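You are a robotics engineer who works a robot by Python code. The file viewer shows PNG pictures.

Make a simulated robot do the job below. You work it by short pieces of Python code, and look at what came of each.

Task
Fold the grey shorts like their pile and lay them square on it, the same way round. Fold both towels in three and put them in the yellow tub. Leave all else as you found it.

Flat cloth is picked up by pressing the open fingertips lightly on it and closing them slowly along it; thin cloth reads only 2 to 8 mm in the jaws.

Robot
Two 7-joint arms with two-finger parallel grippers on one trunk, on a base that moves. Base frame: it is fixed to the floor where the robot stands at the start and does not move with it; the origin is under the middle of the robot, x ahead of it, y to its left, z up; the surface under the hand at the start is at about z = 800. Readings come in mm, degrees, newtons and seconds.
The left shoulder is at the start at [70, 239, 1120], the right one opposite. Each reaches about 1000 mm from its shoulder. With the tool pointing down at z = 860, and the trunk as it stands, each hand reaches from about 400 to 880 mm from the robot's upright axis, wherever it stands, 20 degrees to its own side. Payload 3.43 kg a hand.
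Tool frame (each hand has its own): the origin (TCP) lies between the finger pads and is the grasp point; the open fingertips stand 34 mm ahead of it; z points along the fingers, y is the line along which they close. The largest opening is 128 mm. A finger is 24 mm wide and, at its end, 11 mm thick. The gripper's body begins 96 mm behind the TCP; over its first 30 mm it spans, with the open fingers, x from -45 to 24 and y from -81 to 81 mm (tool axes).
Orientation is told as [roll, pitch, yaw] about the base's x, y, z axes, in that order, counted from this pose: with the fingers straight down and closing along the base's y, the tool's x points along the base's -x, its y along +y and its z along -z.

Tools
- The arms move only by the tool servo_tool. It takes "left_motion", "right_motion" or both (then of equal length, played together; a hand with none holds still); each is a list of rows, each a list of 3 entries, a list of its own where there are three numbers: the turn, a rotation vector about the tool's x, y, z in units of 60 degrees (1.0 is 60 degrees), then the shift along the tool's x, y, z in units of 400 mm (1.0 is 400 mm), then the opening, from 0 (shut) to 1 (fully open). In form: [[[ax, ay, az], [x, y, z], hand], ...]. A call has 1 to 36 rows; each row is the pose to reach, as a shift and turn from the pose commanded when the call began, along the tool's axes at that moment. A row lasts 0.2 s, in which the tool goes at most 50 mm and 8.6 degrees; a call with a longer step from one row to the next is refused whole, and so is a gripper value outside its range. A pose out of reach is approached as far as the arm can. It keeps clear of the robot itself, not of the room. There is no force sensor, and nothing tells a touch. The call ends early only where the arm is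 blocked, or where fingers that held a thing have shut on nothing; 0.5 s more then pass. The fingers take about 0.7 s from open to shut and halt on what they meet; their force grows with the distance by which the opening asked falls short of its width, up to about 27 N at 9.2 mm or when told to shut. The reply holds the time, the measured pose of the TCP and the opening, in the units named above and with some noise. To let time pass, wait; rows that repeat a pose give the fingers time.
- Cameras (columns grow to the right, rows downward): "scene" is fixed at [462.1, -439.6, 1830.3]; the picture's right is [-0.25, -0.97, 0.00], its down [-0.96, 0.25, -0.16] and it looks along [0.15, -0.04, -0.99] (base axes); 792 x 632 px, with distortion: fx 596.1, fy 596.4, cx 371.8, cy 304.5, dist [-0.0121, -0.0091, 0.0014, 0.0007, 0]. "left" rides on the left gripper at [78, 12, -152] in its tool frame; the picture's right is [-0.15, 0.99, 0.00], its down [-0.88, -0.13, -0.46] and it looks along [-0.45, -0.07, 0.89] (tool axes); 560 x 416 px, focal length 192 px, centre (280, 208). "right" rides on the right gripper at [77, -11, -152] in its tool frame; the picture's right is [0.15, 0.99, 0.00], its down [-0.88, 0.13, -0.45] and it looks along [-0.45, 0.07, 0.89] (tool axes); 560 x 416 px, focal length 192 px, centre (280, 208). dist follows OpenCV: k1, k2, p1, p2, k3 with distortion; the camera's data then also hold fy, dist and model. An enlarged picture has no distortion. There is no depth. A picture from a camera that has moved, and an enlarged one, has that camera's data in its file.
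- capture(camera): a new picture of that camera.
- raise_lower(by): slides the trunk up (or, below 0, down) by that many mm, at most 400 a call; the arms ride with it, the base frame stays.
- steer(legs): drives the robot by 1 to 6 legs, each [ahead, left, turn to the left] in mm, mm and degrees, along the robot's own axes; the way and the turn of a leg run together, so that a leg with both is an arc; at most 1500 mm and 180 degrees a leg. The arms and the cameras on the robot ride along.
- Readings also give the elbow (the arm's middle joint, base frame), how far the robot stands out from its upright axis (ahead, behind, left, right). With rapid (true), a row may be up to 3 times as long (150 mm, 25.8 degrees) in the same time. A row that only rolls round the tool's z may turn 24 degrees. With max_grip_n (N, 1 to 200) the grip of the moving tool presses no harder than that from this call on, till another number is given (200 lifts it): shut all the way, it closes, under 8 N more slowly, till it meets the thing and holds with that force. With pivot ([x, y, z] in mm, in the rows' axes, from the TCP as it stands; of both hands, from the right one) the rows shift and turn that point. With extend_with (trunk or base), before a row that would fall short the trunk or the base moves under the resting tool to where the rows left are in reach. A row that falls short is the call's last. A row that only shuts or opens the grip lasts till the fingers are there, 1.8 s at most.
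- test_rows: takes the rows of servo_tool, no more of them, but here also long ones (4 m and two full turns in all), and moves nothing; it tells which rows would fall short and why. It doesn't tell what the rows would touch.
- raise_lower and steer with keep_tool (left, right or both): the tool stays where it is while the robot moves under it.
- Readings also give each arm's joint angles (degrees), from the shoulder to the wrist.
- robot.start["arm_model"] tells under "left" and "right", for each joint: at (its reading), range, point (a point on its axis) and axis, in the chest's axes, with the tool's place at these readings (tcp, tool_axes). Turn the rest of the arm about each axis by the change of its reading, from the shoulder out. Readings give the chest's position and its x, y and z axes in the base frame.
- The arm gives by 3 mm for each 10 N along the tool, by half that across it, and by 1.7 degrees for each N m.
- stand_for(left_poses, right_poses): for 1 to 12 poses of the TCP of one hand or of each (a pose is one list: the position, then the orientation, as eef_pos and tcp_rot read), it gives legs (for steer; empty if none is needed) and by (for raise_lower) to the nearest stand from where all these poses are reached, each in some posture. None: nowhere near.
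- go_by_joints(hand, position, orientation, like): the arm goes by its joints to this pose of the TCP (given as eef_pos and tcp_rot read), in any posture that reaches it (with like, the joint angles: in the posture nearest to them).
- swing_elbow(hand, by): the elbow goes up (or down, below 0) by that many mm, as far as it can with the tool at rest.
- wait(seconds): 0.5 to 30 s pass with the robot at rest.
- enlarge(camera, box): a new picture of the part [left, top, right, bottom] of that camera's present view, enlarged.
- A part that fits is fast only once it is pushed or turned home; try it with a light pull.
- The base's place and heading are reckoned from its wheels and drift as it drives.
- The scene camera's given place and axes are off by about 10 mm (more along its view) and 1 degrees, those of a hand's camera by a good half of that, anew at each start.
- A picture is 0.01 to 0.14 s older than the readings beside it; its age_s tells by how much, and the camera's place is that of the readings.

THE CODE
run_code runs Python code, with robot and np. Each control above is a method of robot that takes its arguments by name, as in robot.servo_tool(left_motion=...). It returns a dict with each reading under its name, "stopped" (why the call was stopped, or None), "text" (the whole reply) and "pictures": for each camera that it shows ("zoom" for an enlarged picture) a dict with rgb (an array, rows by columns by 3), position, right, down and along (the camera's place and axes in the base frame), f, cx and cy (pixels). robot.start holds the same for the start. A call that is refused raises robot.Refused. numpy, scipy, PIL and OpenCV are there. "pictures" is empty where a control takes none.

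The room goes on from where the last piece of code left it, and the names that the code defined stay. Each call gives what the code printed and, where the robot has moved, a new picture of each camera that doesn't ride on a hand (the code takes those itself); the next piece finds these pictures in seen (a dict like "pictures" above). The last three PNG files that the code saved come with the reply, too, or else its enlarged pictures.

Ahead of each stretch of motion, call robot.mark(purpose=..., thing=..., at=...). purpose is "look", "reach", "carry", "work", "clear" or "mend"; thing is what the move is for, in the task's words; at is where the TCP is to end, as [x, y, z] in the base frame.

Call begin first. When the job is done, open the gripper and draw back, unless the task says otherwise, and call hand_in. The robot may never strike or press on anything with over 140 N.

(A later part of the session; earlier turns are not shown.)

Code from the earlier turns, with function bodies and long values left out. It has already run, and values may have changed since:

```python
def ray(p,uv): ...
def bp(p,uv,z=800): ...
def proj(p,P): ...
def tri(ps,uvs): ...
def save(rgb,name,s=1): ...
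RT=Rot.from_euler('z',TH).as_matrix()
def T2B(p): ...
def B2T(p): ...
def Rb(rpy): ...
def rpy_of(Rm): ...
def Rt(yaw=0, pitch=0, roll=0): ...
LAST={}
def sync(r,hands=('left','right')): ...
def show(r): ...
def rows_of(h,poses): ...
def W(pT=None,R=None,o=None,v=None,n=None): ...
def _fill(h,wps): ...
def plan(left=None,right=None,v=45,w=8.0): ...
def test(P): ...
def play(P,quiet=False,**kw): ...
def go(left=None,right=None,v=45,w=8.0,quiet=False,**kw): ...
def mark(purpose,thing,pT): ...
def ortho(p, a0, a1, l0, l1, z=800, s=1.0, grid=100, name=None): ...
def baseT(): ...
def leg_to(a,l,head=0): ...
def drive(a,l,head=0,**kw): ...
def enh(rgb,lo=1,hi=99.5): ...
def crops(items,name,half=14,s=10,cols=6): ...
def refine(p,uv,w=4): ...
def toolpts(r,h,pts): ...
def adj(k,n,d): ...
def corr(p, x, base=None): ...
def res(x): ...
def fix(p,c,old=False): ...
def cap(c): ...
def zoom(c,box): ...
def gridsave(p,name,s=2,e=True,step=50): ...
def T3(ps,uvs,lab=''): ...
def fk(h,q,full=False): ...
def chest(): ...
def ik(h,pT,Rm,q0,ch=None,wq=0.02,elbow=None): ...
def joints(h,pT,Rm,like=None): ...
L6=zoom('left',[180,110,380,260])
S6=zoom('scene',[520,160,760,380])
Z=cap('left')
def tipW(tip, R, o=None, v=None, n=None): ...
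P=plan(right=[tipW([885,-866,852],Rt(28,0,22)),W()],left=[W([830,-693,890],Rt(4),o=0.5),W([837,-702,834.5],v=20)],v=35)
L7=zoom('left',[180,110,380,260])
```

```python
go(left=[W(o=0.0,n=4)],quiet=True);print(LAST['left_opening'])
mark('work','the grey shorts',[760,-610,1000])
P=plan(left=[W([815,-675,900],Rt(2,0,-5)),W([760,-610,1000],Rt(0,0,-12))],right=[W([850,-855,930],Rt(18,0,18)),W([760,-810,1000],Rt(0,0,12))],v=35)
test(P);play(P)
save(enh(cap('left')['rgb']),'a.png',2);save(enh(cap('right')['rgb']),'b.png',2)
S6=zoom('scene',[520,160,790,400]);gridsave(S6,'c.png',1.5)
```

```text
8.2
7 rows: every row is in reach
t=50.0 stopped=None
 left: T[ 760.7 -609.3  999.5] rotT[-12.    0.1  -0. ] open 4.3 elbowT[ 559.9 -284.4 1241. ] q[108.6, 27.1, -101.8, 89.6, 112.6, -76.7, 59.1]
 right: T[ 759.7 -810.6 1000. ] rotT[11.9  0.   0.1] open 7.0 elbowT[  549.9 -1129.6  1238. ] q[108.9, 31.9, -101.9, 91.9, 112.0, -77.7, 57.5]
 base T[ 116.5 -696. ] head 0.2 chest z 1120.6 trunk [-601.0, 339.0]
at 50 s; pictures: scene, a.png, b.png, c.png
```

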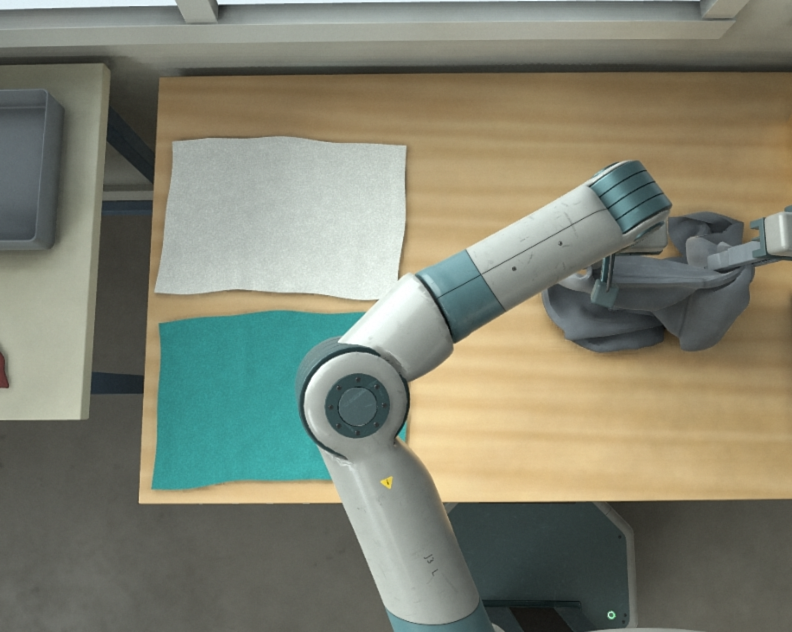

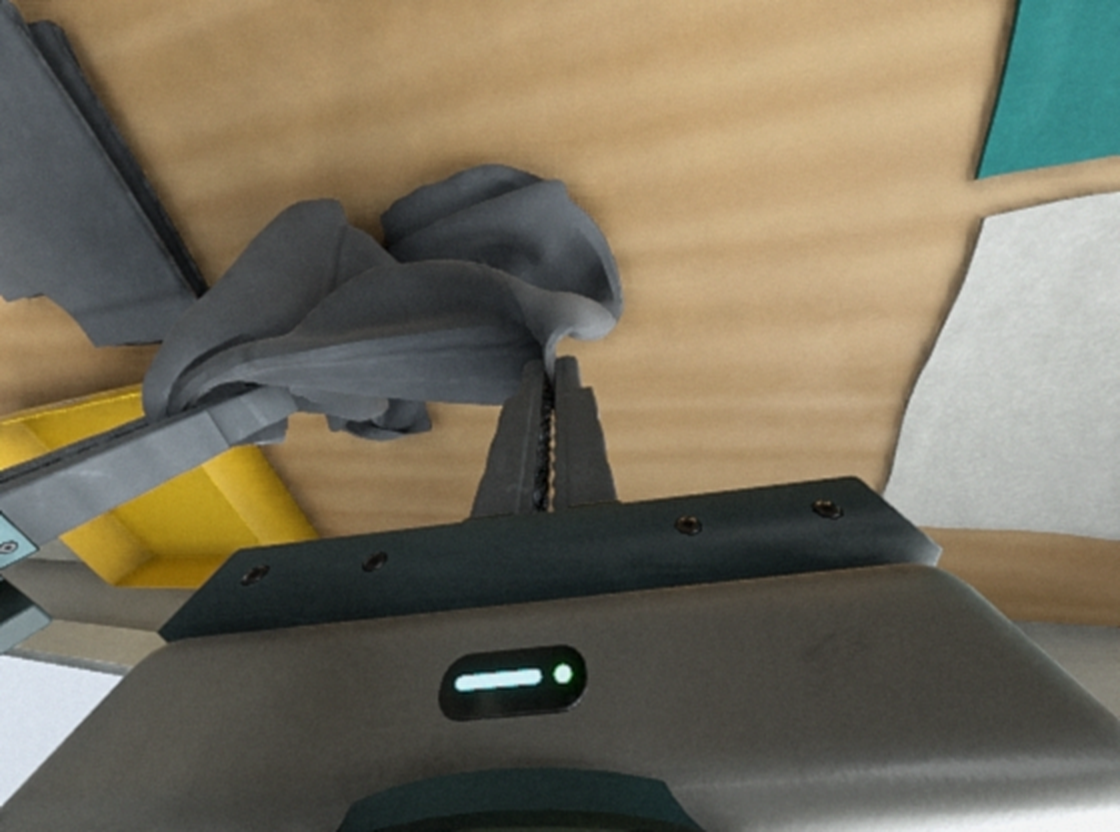

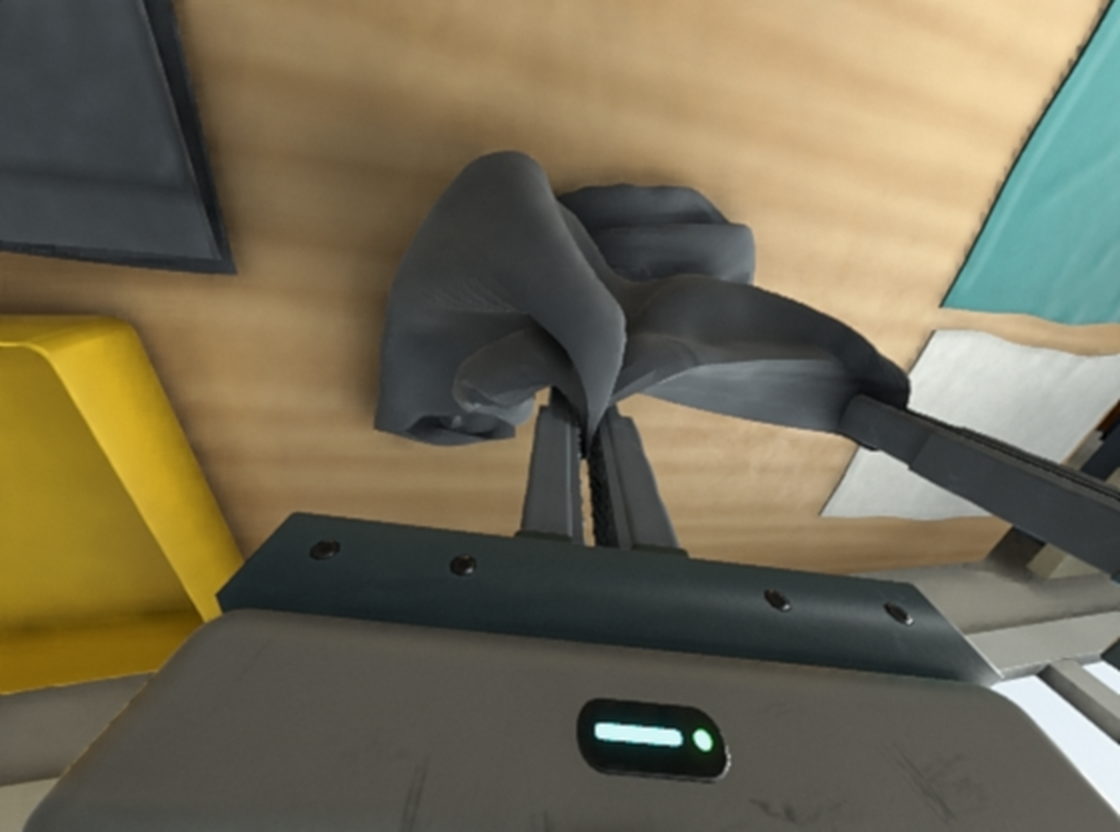

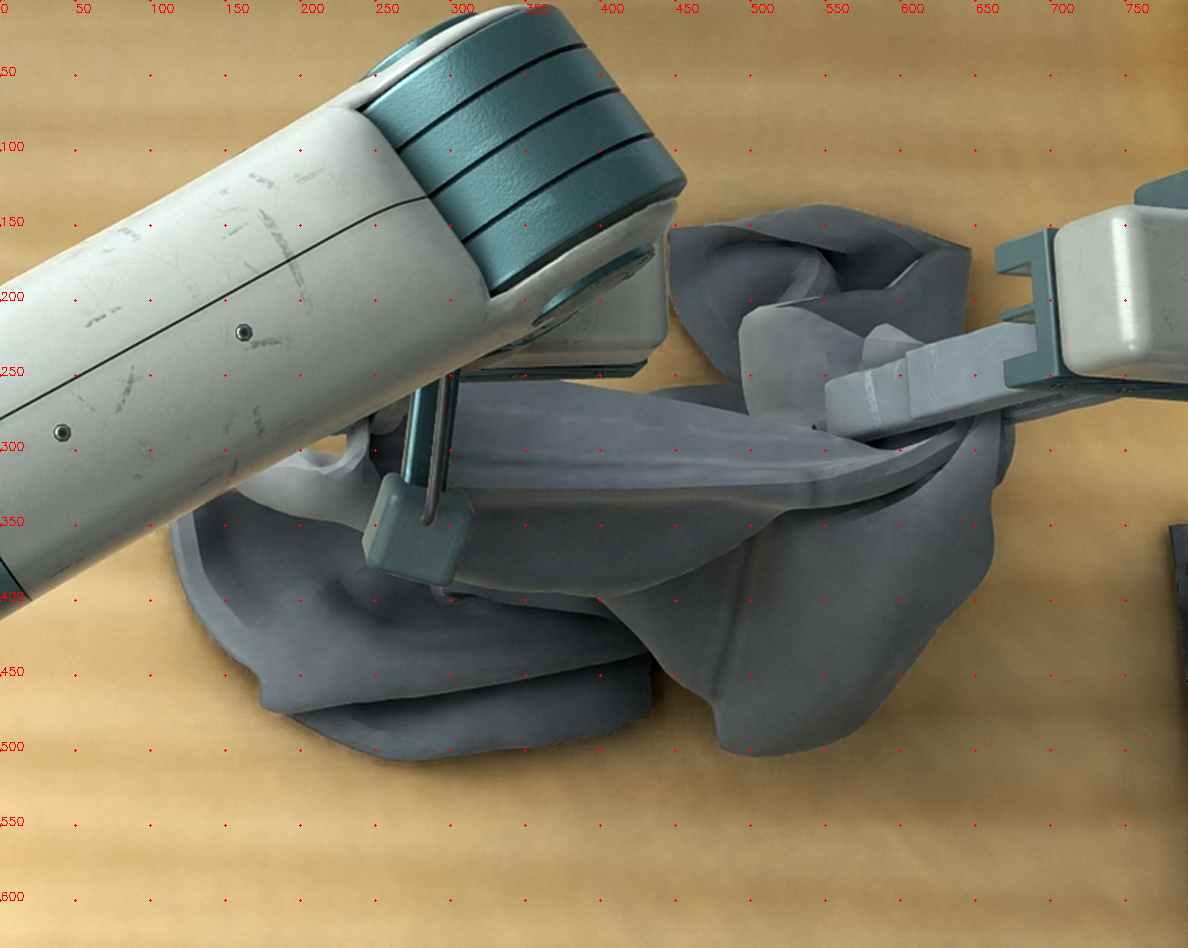

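```python
mark('mend','the grey shorts',[925,-880,850])
P=plan(left=[W([880,-680,960],Rt(0,-8,-12)),W([900,-695,900],Rt(0,-10,-12))],right=[W([900,-870,930],Rt(0,-8,12)),W([930,-880,850],Rt(0,-12,10))],v=40)
test(P);play(P,quiet=True)
go(right=[W(o=0.5)],quiet=True)
P=plan(right=[W([915,-900,940],Rt(0,-8,8)),W([870,-900,1010],Rt(0,-5,5))],left=[W([895,-640,895],Rt(0,-10,-12)),W([880,-530,880],Rt(0,-10,-12))],v=35)
play(P)
save(enh(cap('right')['rgb']),'b.png',2)
S6=zoom('scene',[480,120,790,380]);gridsave(S6,'c.png',1.5)
```

```text
8 rows: every row is in reach
t=55.8 stopped=None
 left: T[ 880.5 -530.3  878.8] rotT[-12.2  -9.7  -0.1] open 4.3 elbowT[ 572.  -275.1 1161. ] q[97.2, 28.3, -105.3, 73.8, 101.8, -64.9, 41.6]
 right: T[ 868.9 -900.7 1011.3] rotT[ 4.8 -5.3  0. ] open 64.0 elbowT[  561.5 -1110.2  1234. ] q[108.1, 29.0, -103.8, 69.8, 106.6, -83.7, 39.2]
 base T[ 116.5 -696. ] head 0.2 chest z 1120.1 trunk [-601.0, 339.0]
at 56 s; pictures: scene, b.png, c.png
```

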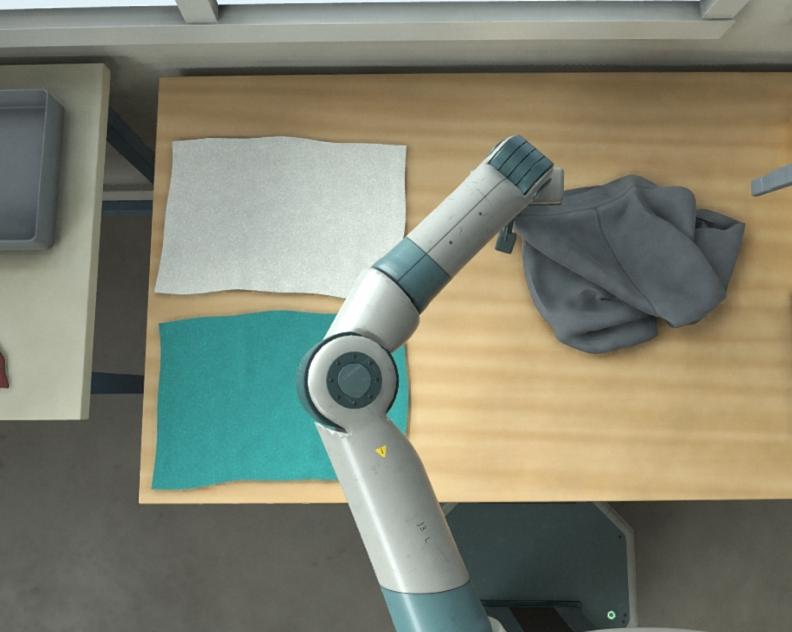

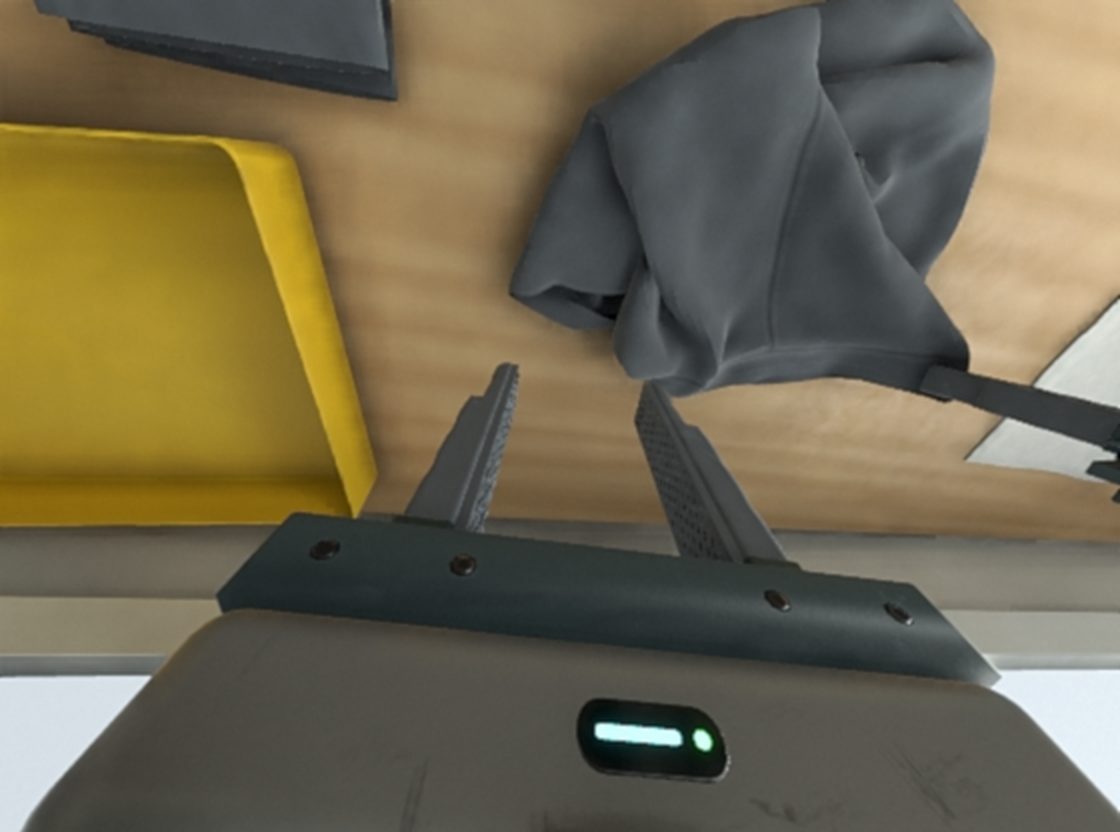

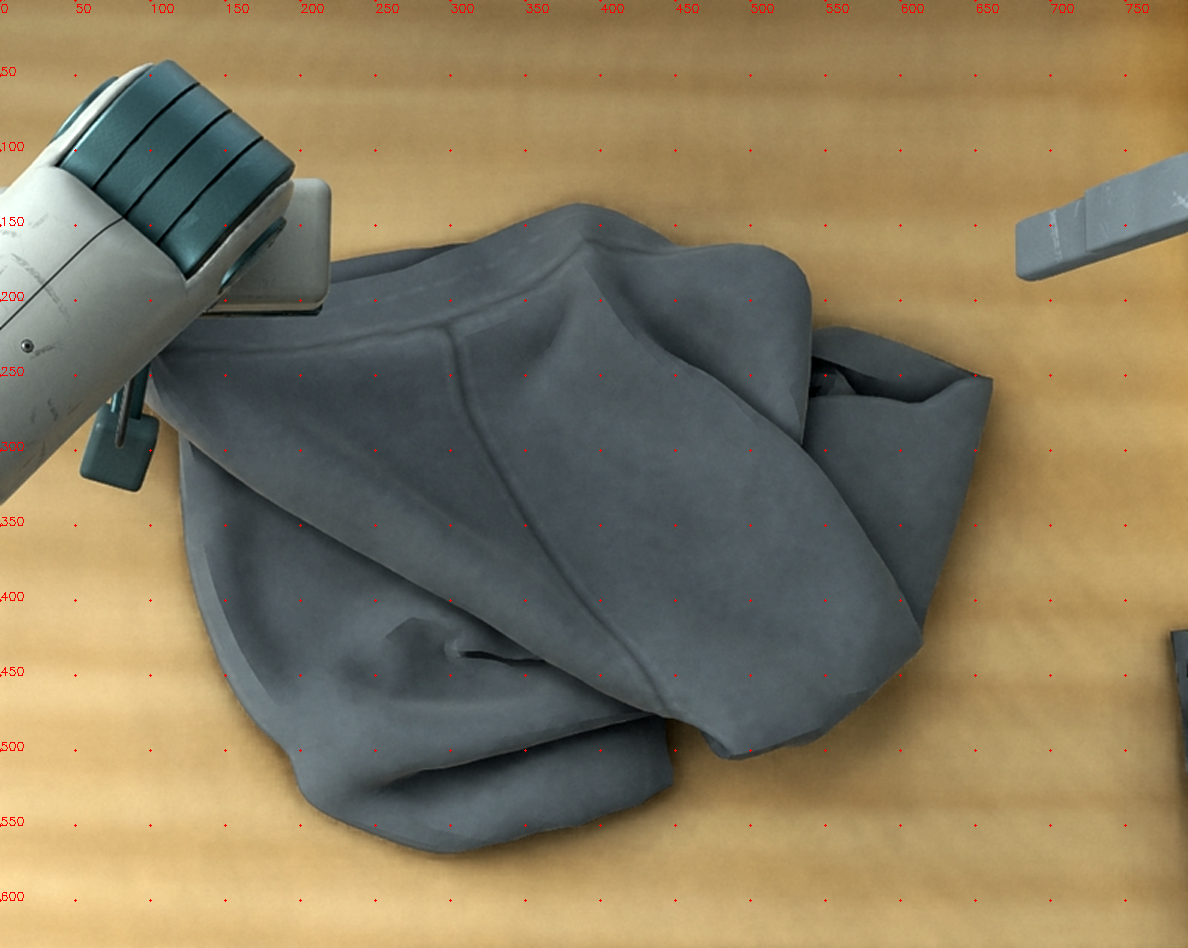

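```python
Zr=zoom('right',[290,120,400,205]);gridsave(Zr,'a.png',2)
Zs=zoom('scene',[595,150,730,260]);gridsave(Zs,'b.png',1.5)
Zl=cap('left');save(enh(Zl['rgb']),'c.png',2)
```

```text
at 56 s; pictures: a.png, b.png, c.png
```

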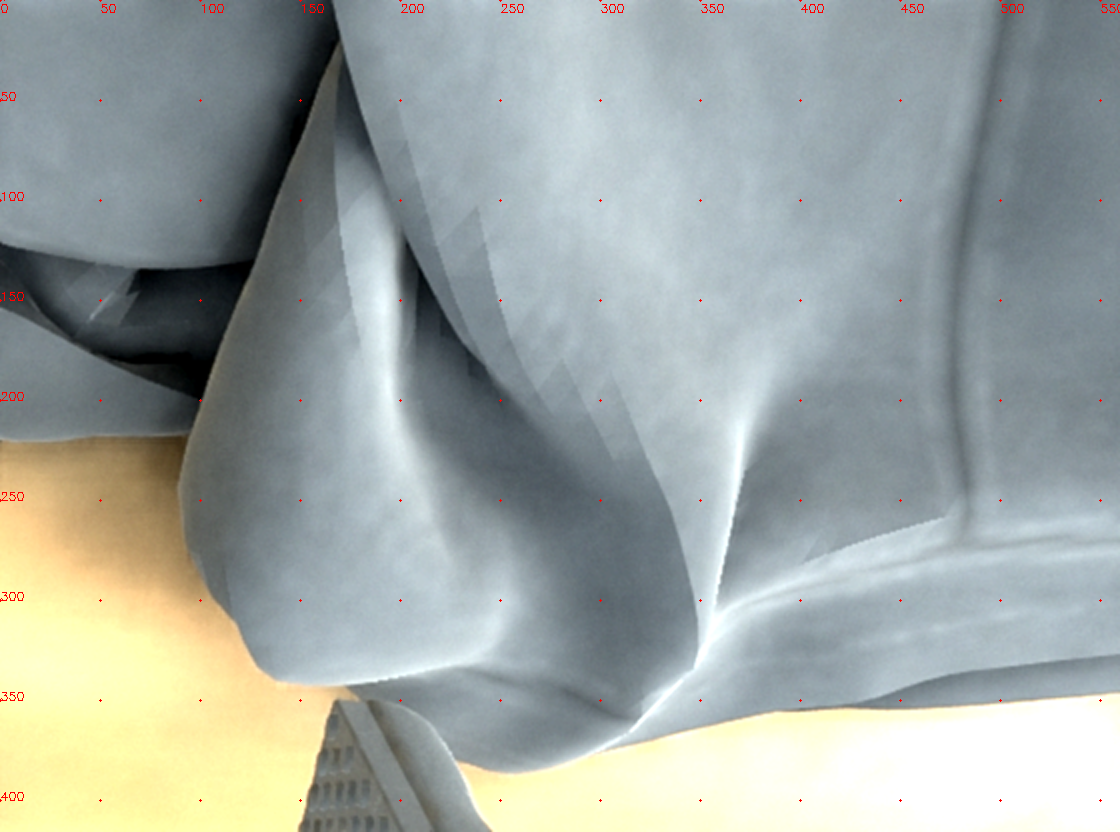

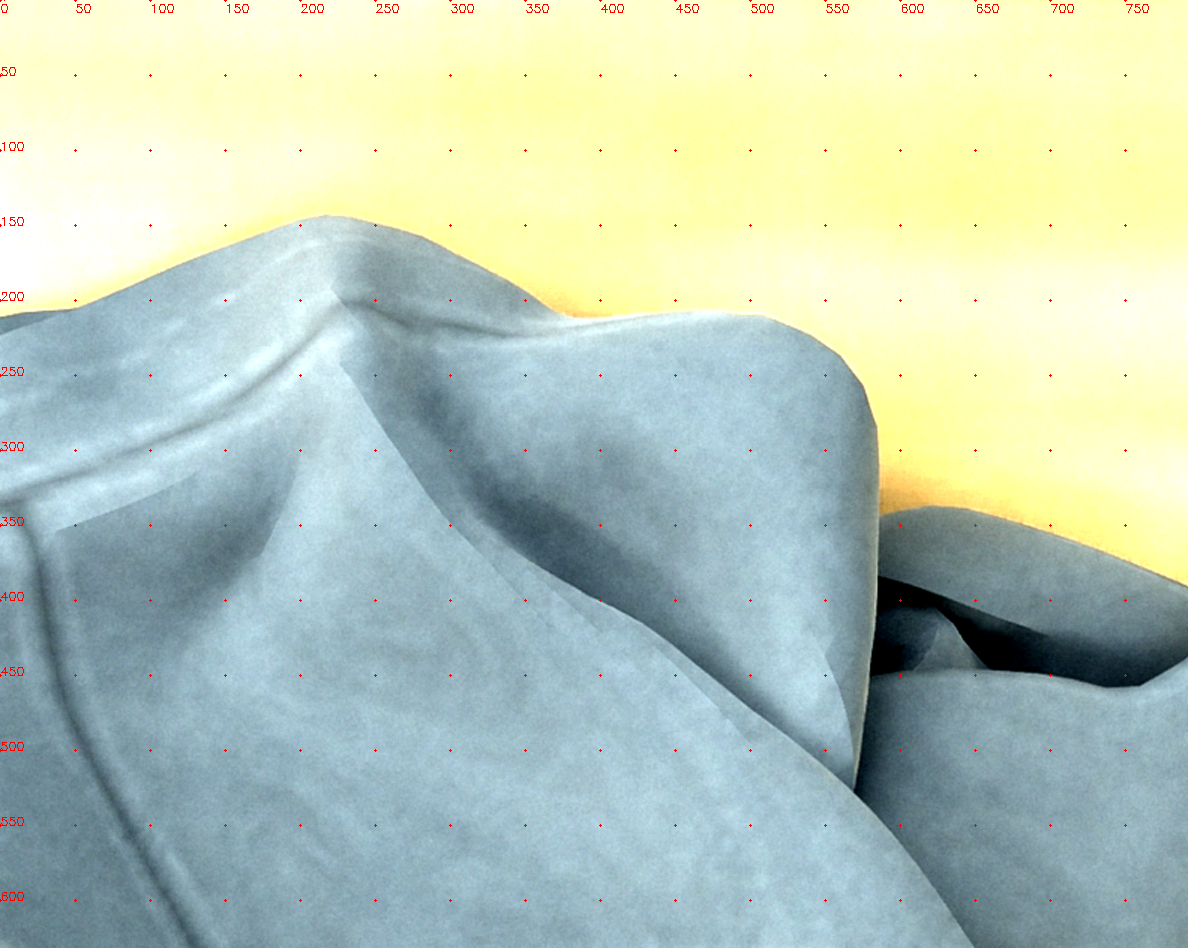

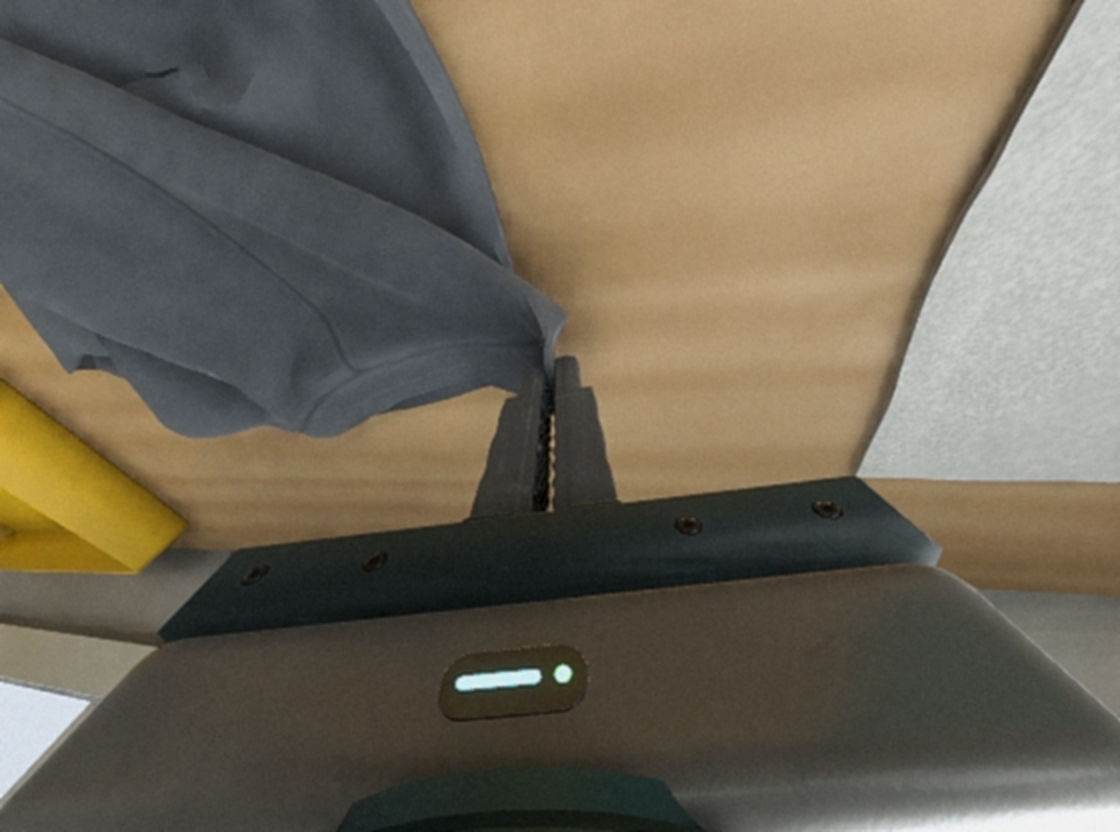

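```python
mark('work','the grey shorts',[895,-470,1020])
P=plan(left=[W([895,-470,1020],Rt(0,-12,-15))],v=35)
play(P)
Zr=zoom('right',[250,40,500,230]);gridsave(Zr,'a.png',2)
Zs=zoom('scene',[480,120,760,360]);gridsave(Zs,'b.png',1.5)
```

```text
t=57.5 stopped=None
 left: T[ 896.  -469.9 1019. ] rotT[-14.9 -11.9   0. ] open 4.3 elbowT[ 546.4 -247.5 1221. ] q[106.3, 32.6, -101.1, 68.1, 109.3, -74.8, 31.9]
 right: T[ 869.7 -900.4 1010.6] rotT[ 4.8 -5.2  0. ] open 64.0 elbowT[  562.2 -1109.   1234. ] q[108.0, 28.9, -103.8, 69.5, 106.6, -83.8, 39.1]
 base T[ 116.5 -696. ] head 0.2 chest z 1120.3 trunk [-601.0, 339.0]
at 58 s; pictures: scene, a.png, b.png
```

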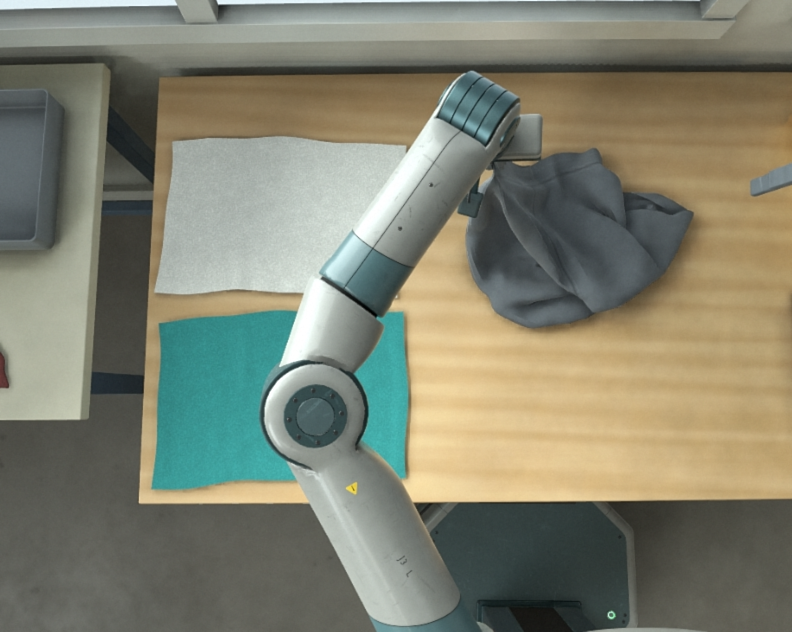

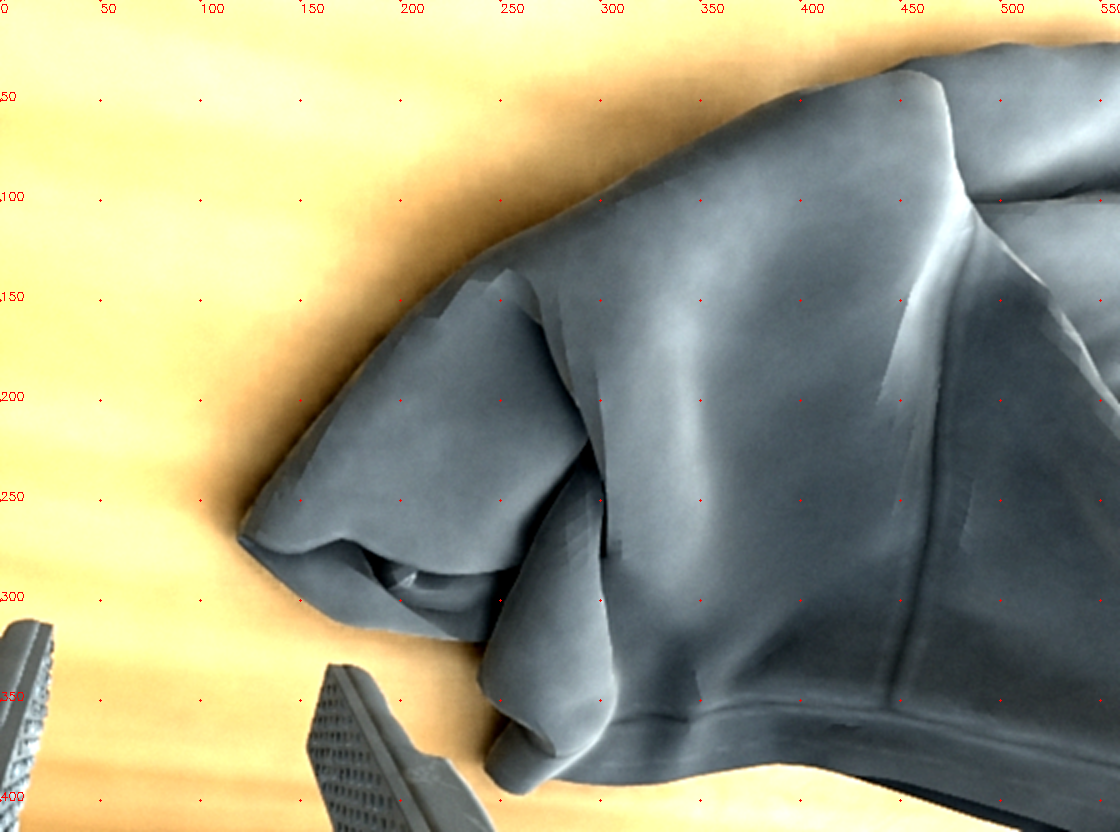

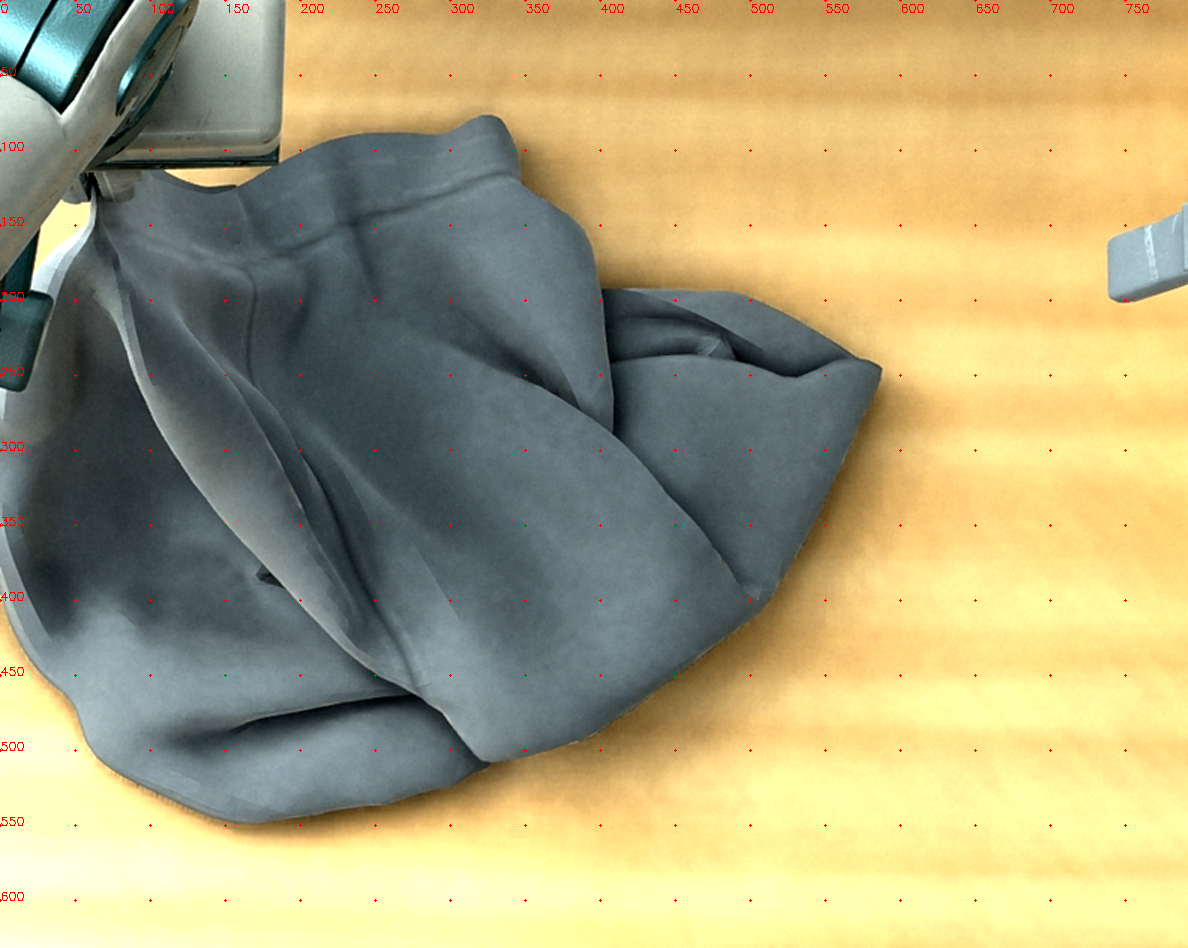

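```python
a=T3([Zs,Zr],[(326,77),(260,397)],'end top')
b=T3([Zs,Zr],[(335,115),(272,368)],'end seam')
c=T3([Zs,Zr],[(165,175),(446,354)],'centre')
d=T3([Zs,Zr],[(238,146),(348,359)],'ridge')
print(np.linalg.norm(c-d),np.linalg.norm(d-b))
print(B2T(bp(Zs,[(300,88),(250,88),(347,100),(300,130)],808)))
Z1_=zoom('right',[340,170,433,240]);gridsave(Z1_,'a.png',2)
Z2_=zoom('scene',[530,125,662,230]);gridsave(Z2_,'b.png',1.5)
```

```text
end top [ 997.8 -687.6  822.2] [array([-0.8,  2.6]), array([-0.5,  1.6])]
end seam [ 966.  -690.6  824.9] [array([-1.9,  8.4]), array([-1.6,  5.5])]
centre [ 912.4 -567.8  860. ] [array([-0.6,  4.8]), array([-1.2,  3.4])]
ridge [ 943.4 -624.5  829.6] [array([-1. ,  5.9]), array([-1.2,  3.9])]
71.3495606290479 70.02373987130005
[[ 997.7 -675.6  808. ]
 [ 997.2 -641.6  808. ]
 [ 989.6 -707.2  808. ]
 [ 967.7 -674.5  808. ]]
at 58 s; pictures: a.png, b.png
```

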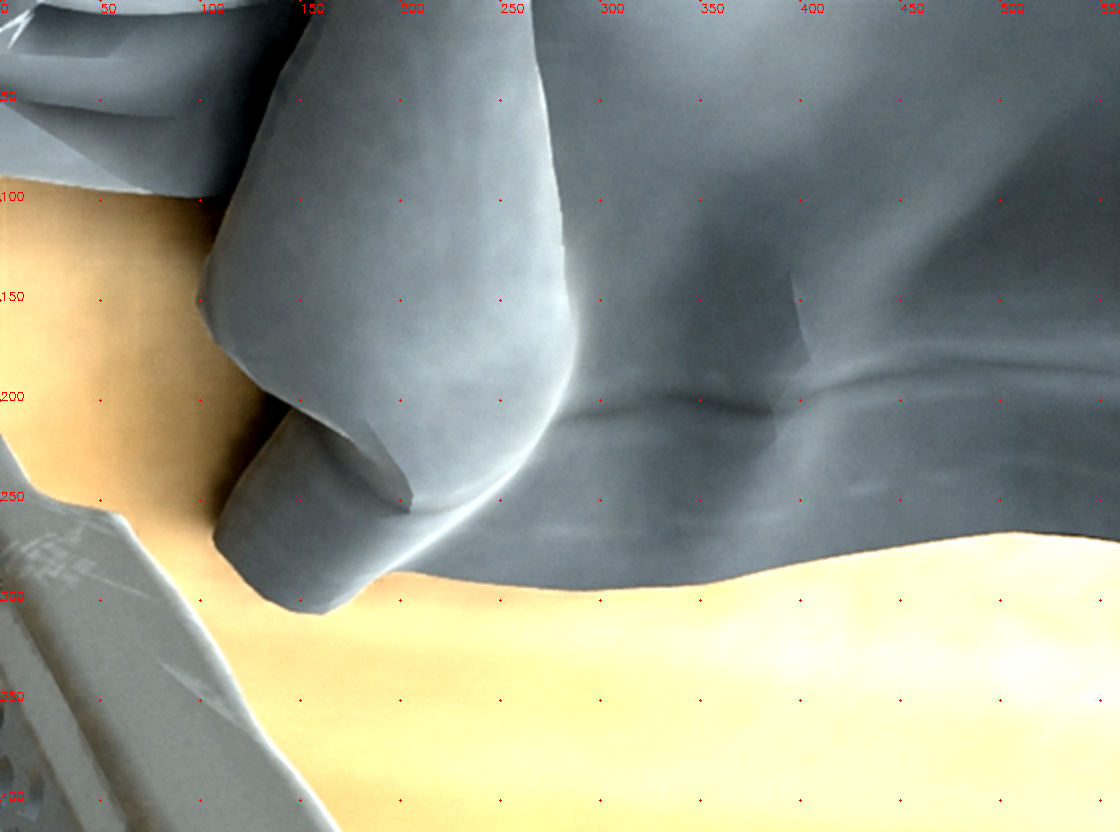

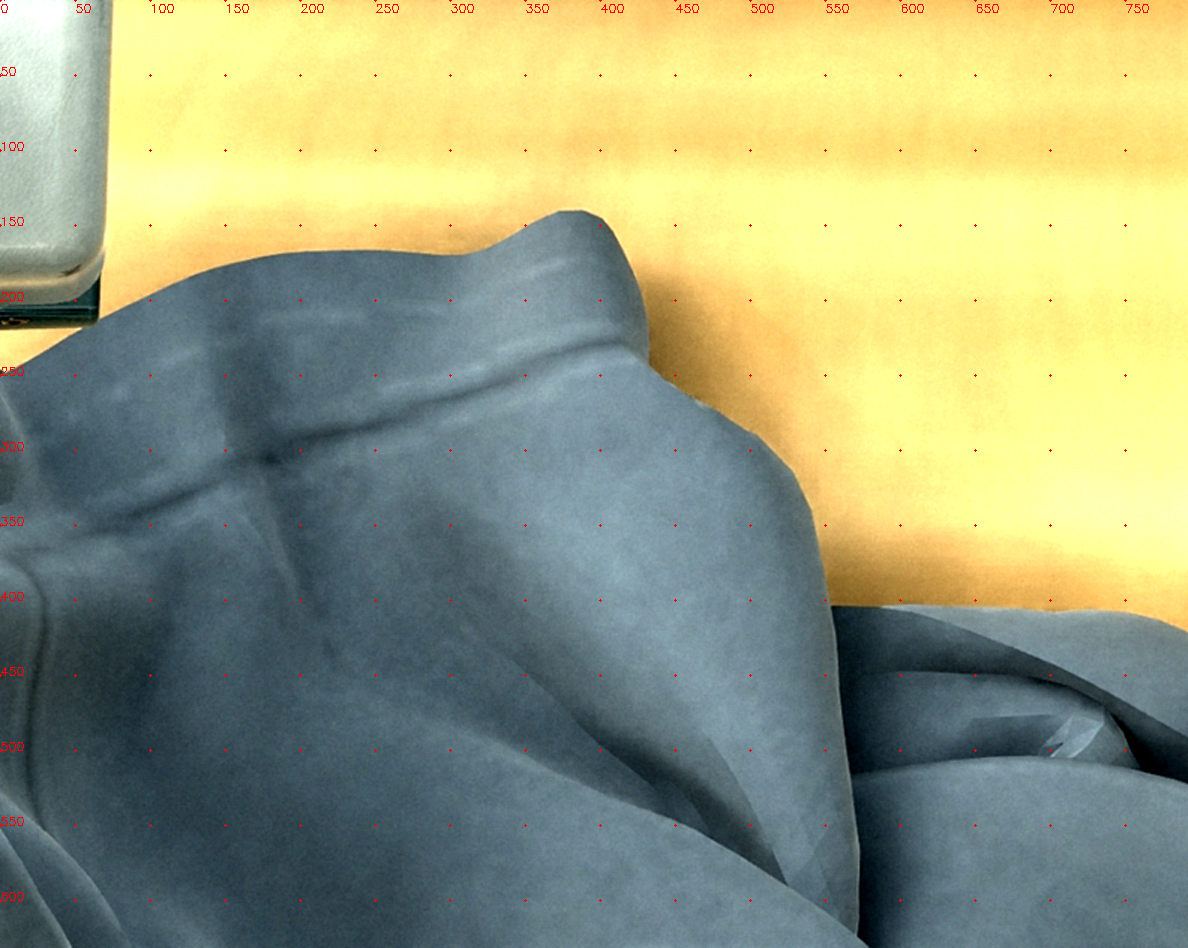

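```python
Rg=Rt(10,-22,0)
mark('reach','the grey shorts',[972,-691,837])
P=plan(right=[tipW([965,-720,900],Rg,o=0.52),tipW([982,-690,850],Rg),tipW([985,-688,805],Rg,v=18)],v=40)
r=test(P)
if 'every row' in r['text']:
    play(P)
    Z1_=zoom('right',[200,110,380,260]);gridsave(Z1_,'a.png',2)
```

```text
11 rows: every row is in reach
t=60.5 stopped=None
 left: T[ 895.1 -468.7 1019.2] rotT[-14.9 -12.1   0.1] open 4.3 elbowT[ 546.2 -246.6 1220. ] q[106.3, 32.7, -101.1, 68.3, 109.2, -74.7, 32.0]
 right: T[ 972.8 -690.2  840.8] rotT[  0.  -22.4   9.7] open 67.1 elbowT[ 616.  -909.7 1122. ] q[91.6, 1.6, -107.8, 46.0, 89.5, -60.0, 38.6]
 base T[ 116.5 -696. ] head 0.2 chest z 1119.7 trunk [-601.0, 339.0]
at 61 s; pictures: scene, a.png
```

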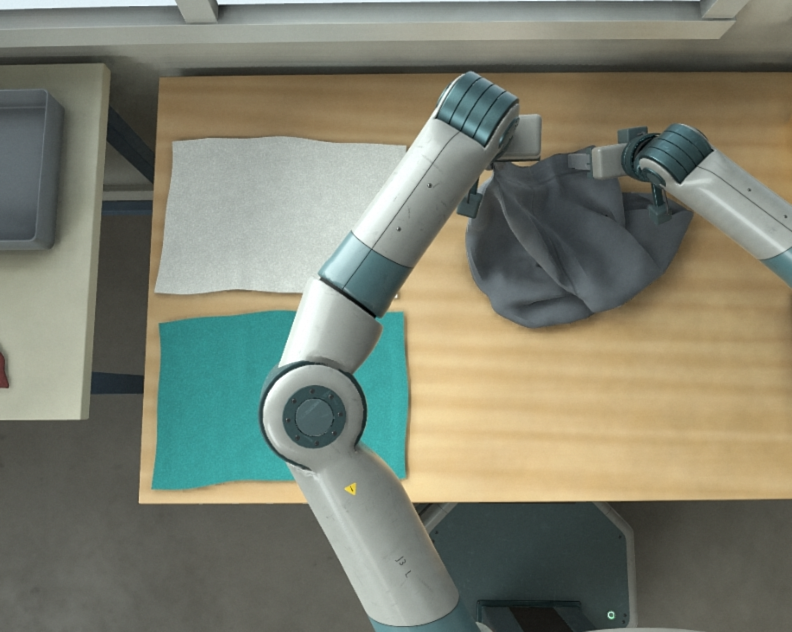

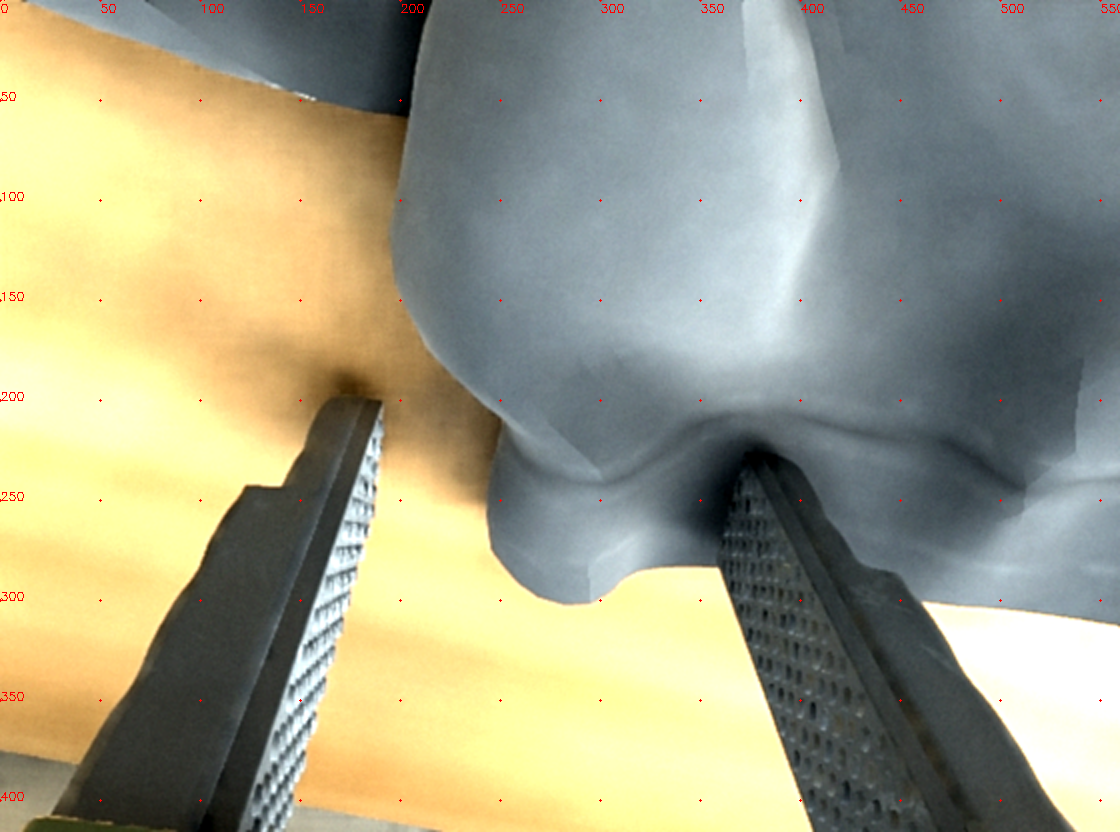

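```python
go(right=[W(o=0.0,n=3)],quiet=True);print(LAST['right_opening'])
mark('work','the grey shorts',[720,-825,1345])
P=plan(left=[tipW([880,-480,985],Rt(0,-12,-12)),tipW([720,-570,1060],Rt(0,-10,-8))],right=[tipW([930,-720,920],Rt(5,-18,5)),tipW([720,-822,1060],Rt(0,-10,8))],v=40)
test(P);play(P,quiet=True)
def trunk(by,**kw):
    r=robot.raise_lower(by=by,**kw);sync(r);show(r);return r
trunk(260)
save(enh(cap('left')['rgb']),'a.png',2);save(enh(cap('right')['rgb']),'b.png',2)
```

```text
5.5
11 rows: every row is in reach
t=69.5 stopped=None
 left: T[ 715.6 -565.4 1351.4] rotT[-8.  -9.6  0.2] open 4.3 elbowT[ 503.7 -237.7 1568. ] q[121.5, 34.0, -102.3, 102.8, 110.7, -78.9, 65.7]
 right: T[ 713.9 -826.5 1351.9] rotT[  7.9 -10.3  -0.1] open 5.1 elbowT[  504.9 -1155.5  1562. ] q[121.0, 36.0, -101.1, 104.4, 109.3, -80.0, 66.6]
 base T[ 116.5 -696. ] head 0.2 chest z 1379.2 trunk [-861.0, 79.0]
at 70 s; pictures: scene, a.png, b.png
```

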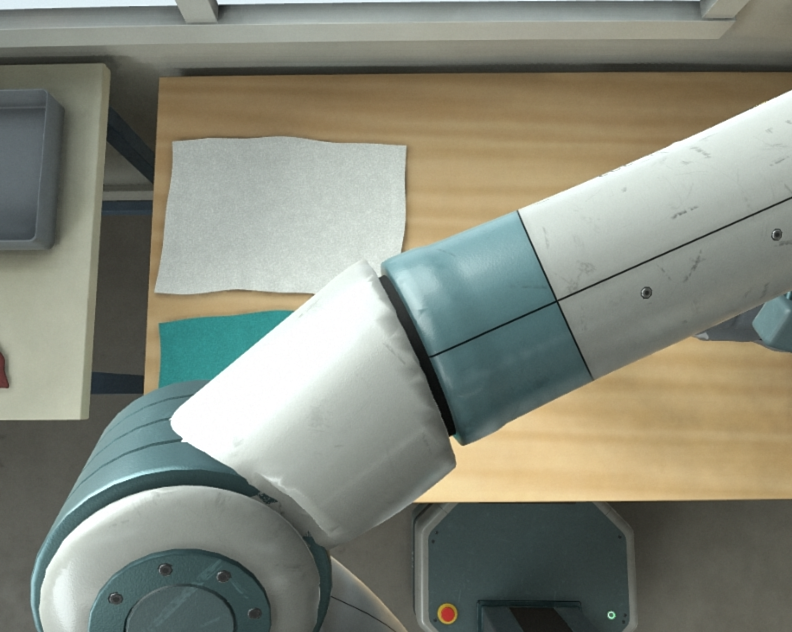

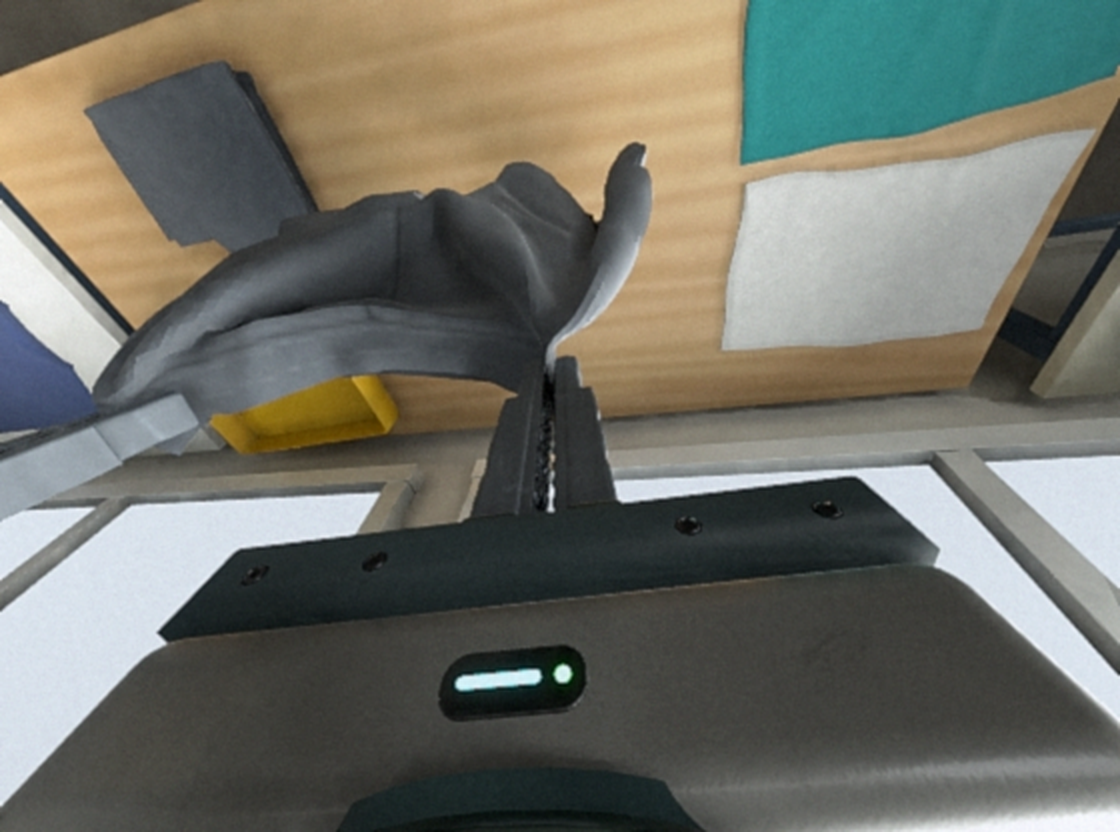

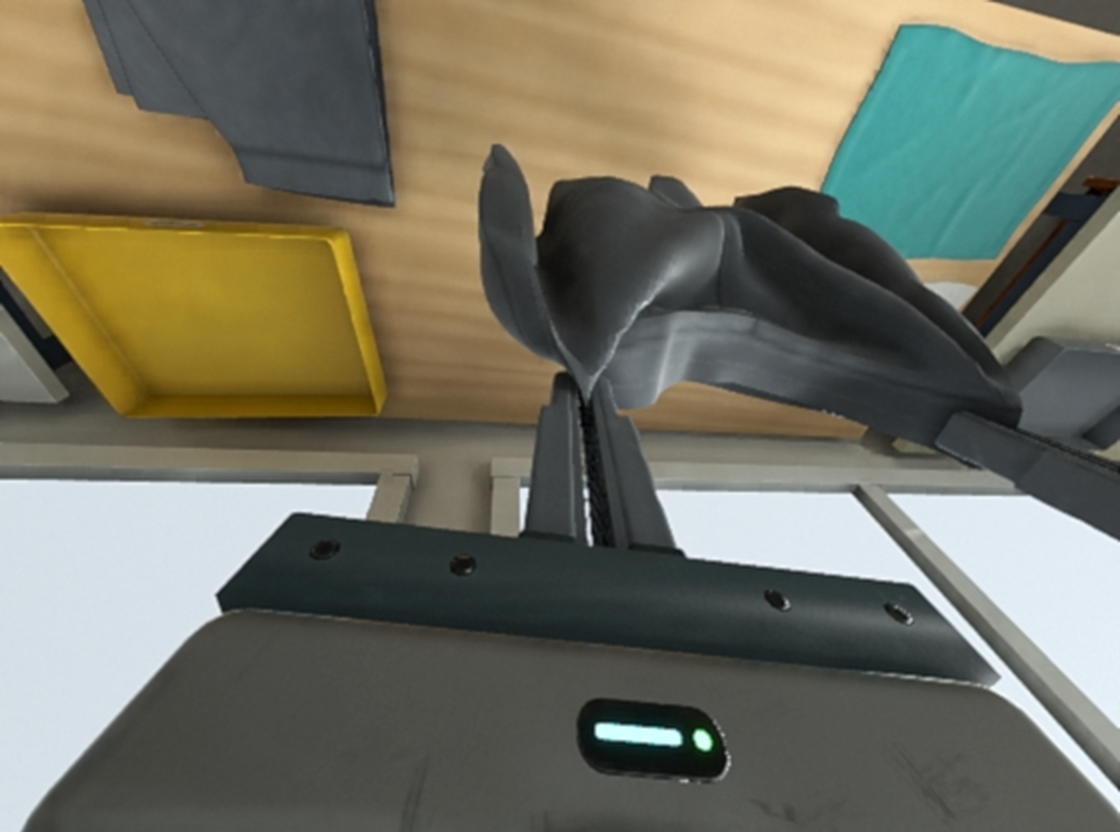

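```python
Zp2=zoom('right',[30,0,210,135]);gridsave(Zp2,'a.png',2)
Zp3=zoom('left',[30,20,170,135]);gridsave(Zp3,'b.png',2)
Z=zoom('left',[130,60,340,215]);gridsave(Z,'c.png',2)
Rtub=cap('right');Ltub=cap('left')
```

```text
at 76 s; pictures: a.png, b.png, c.png
```

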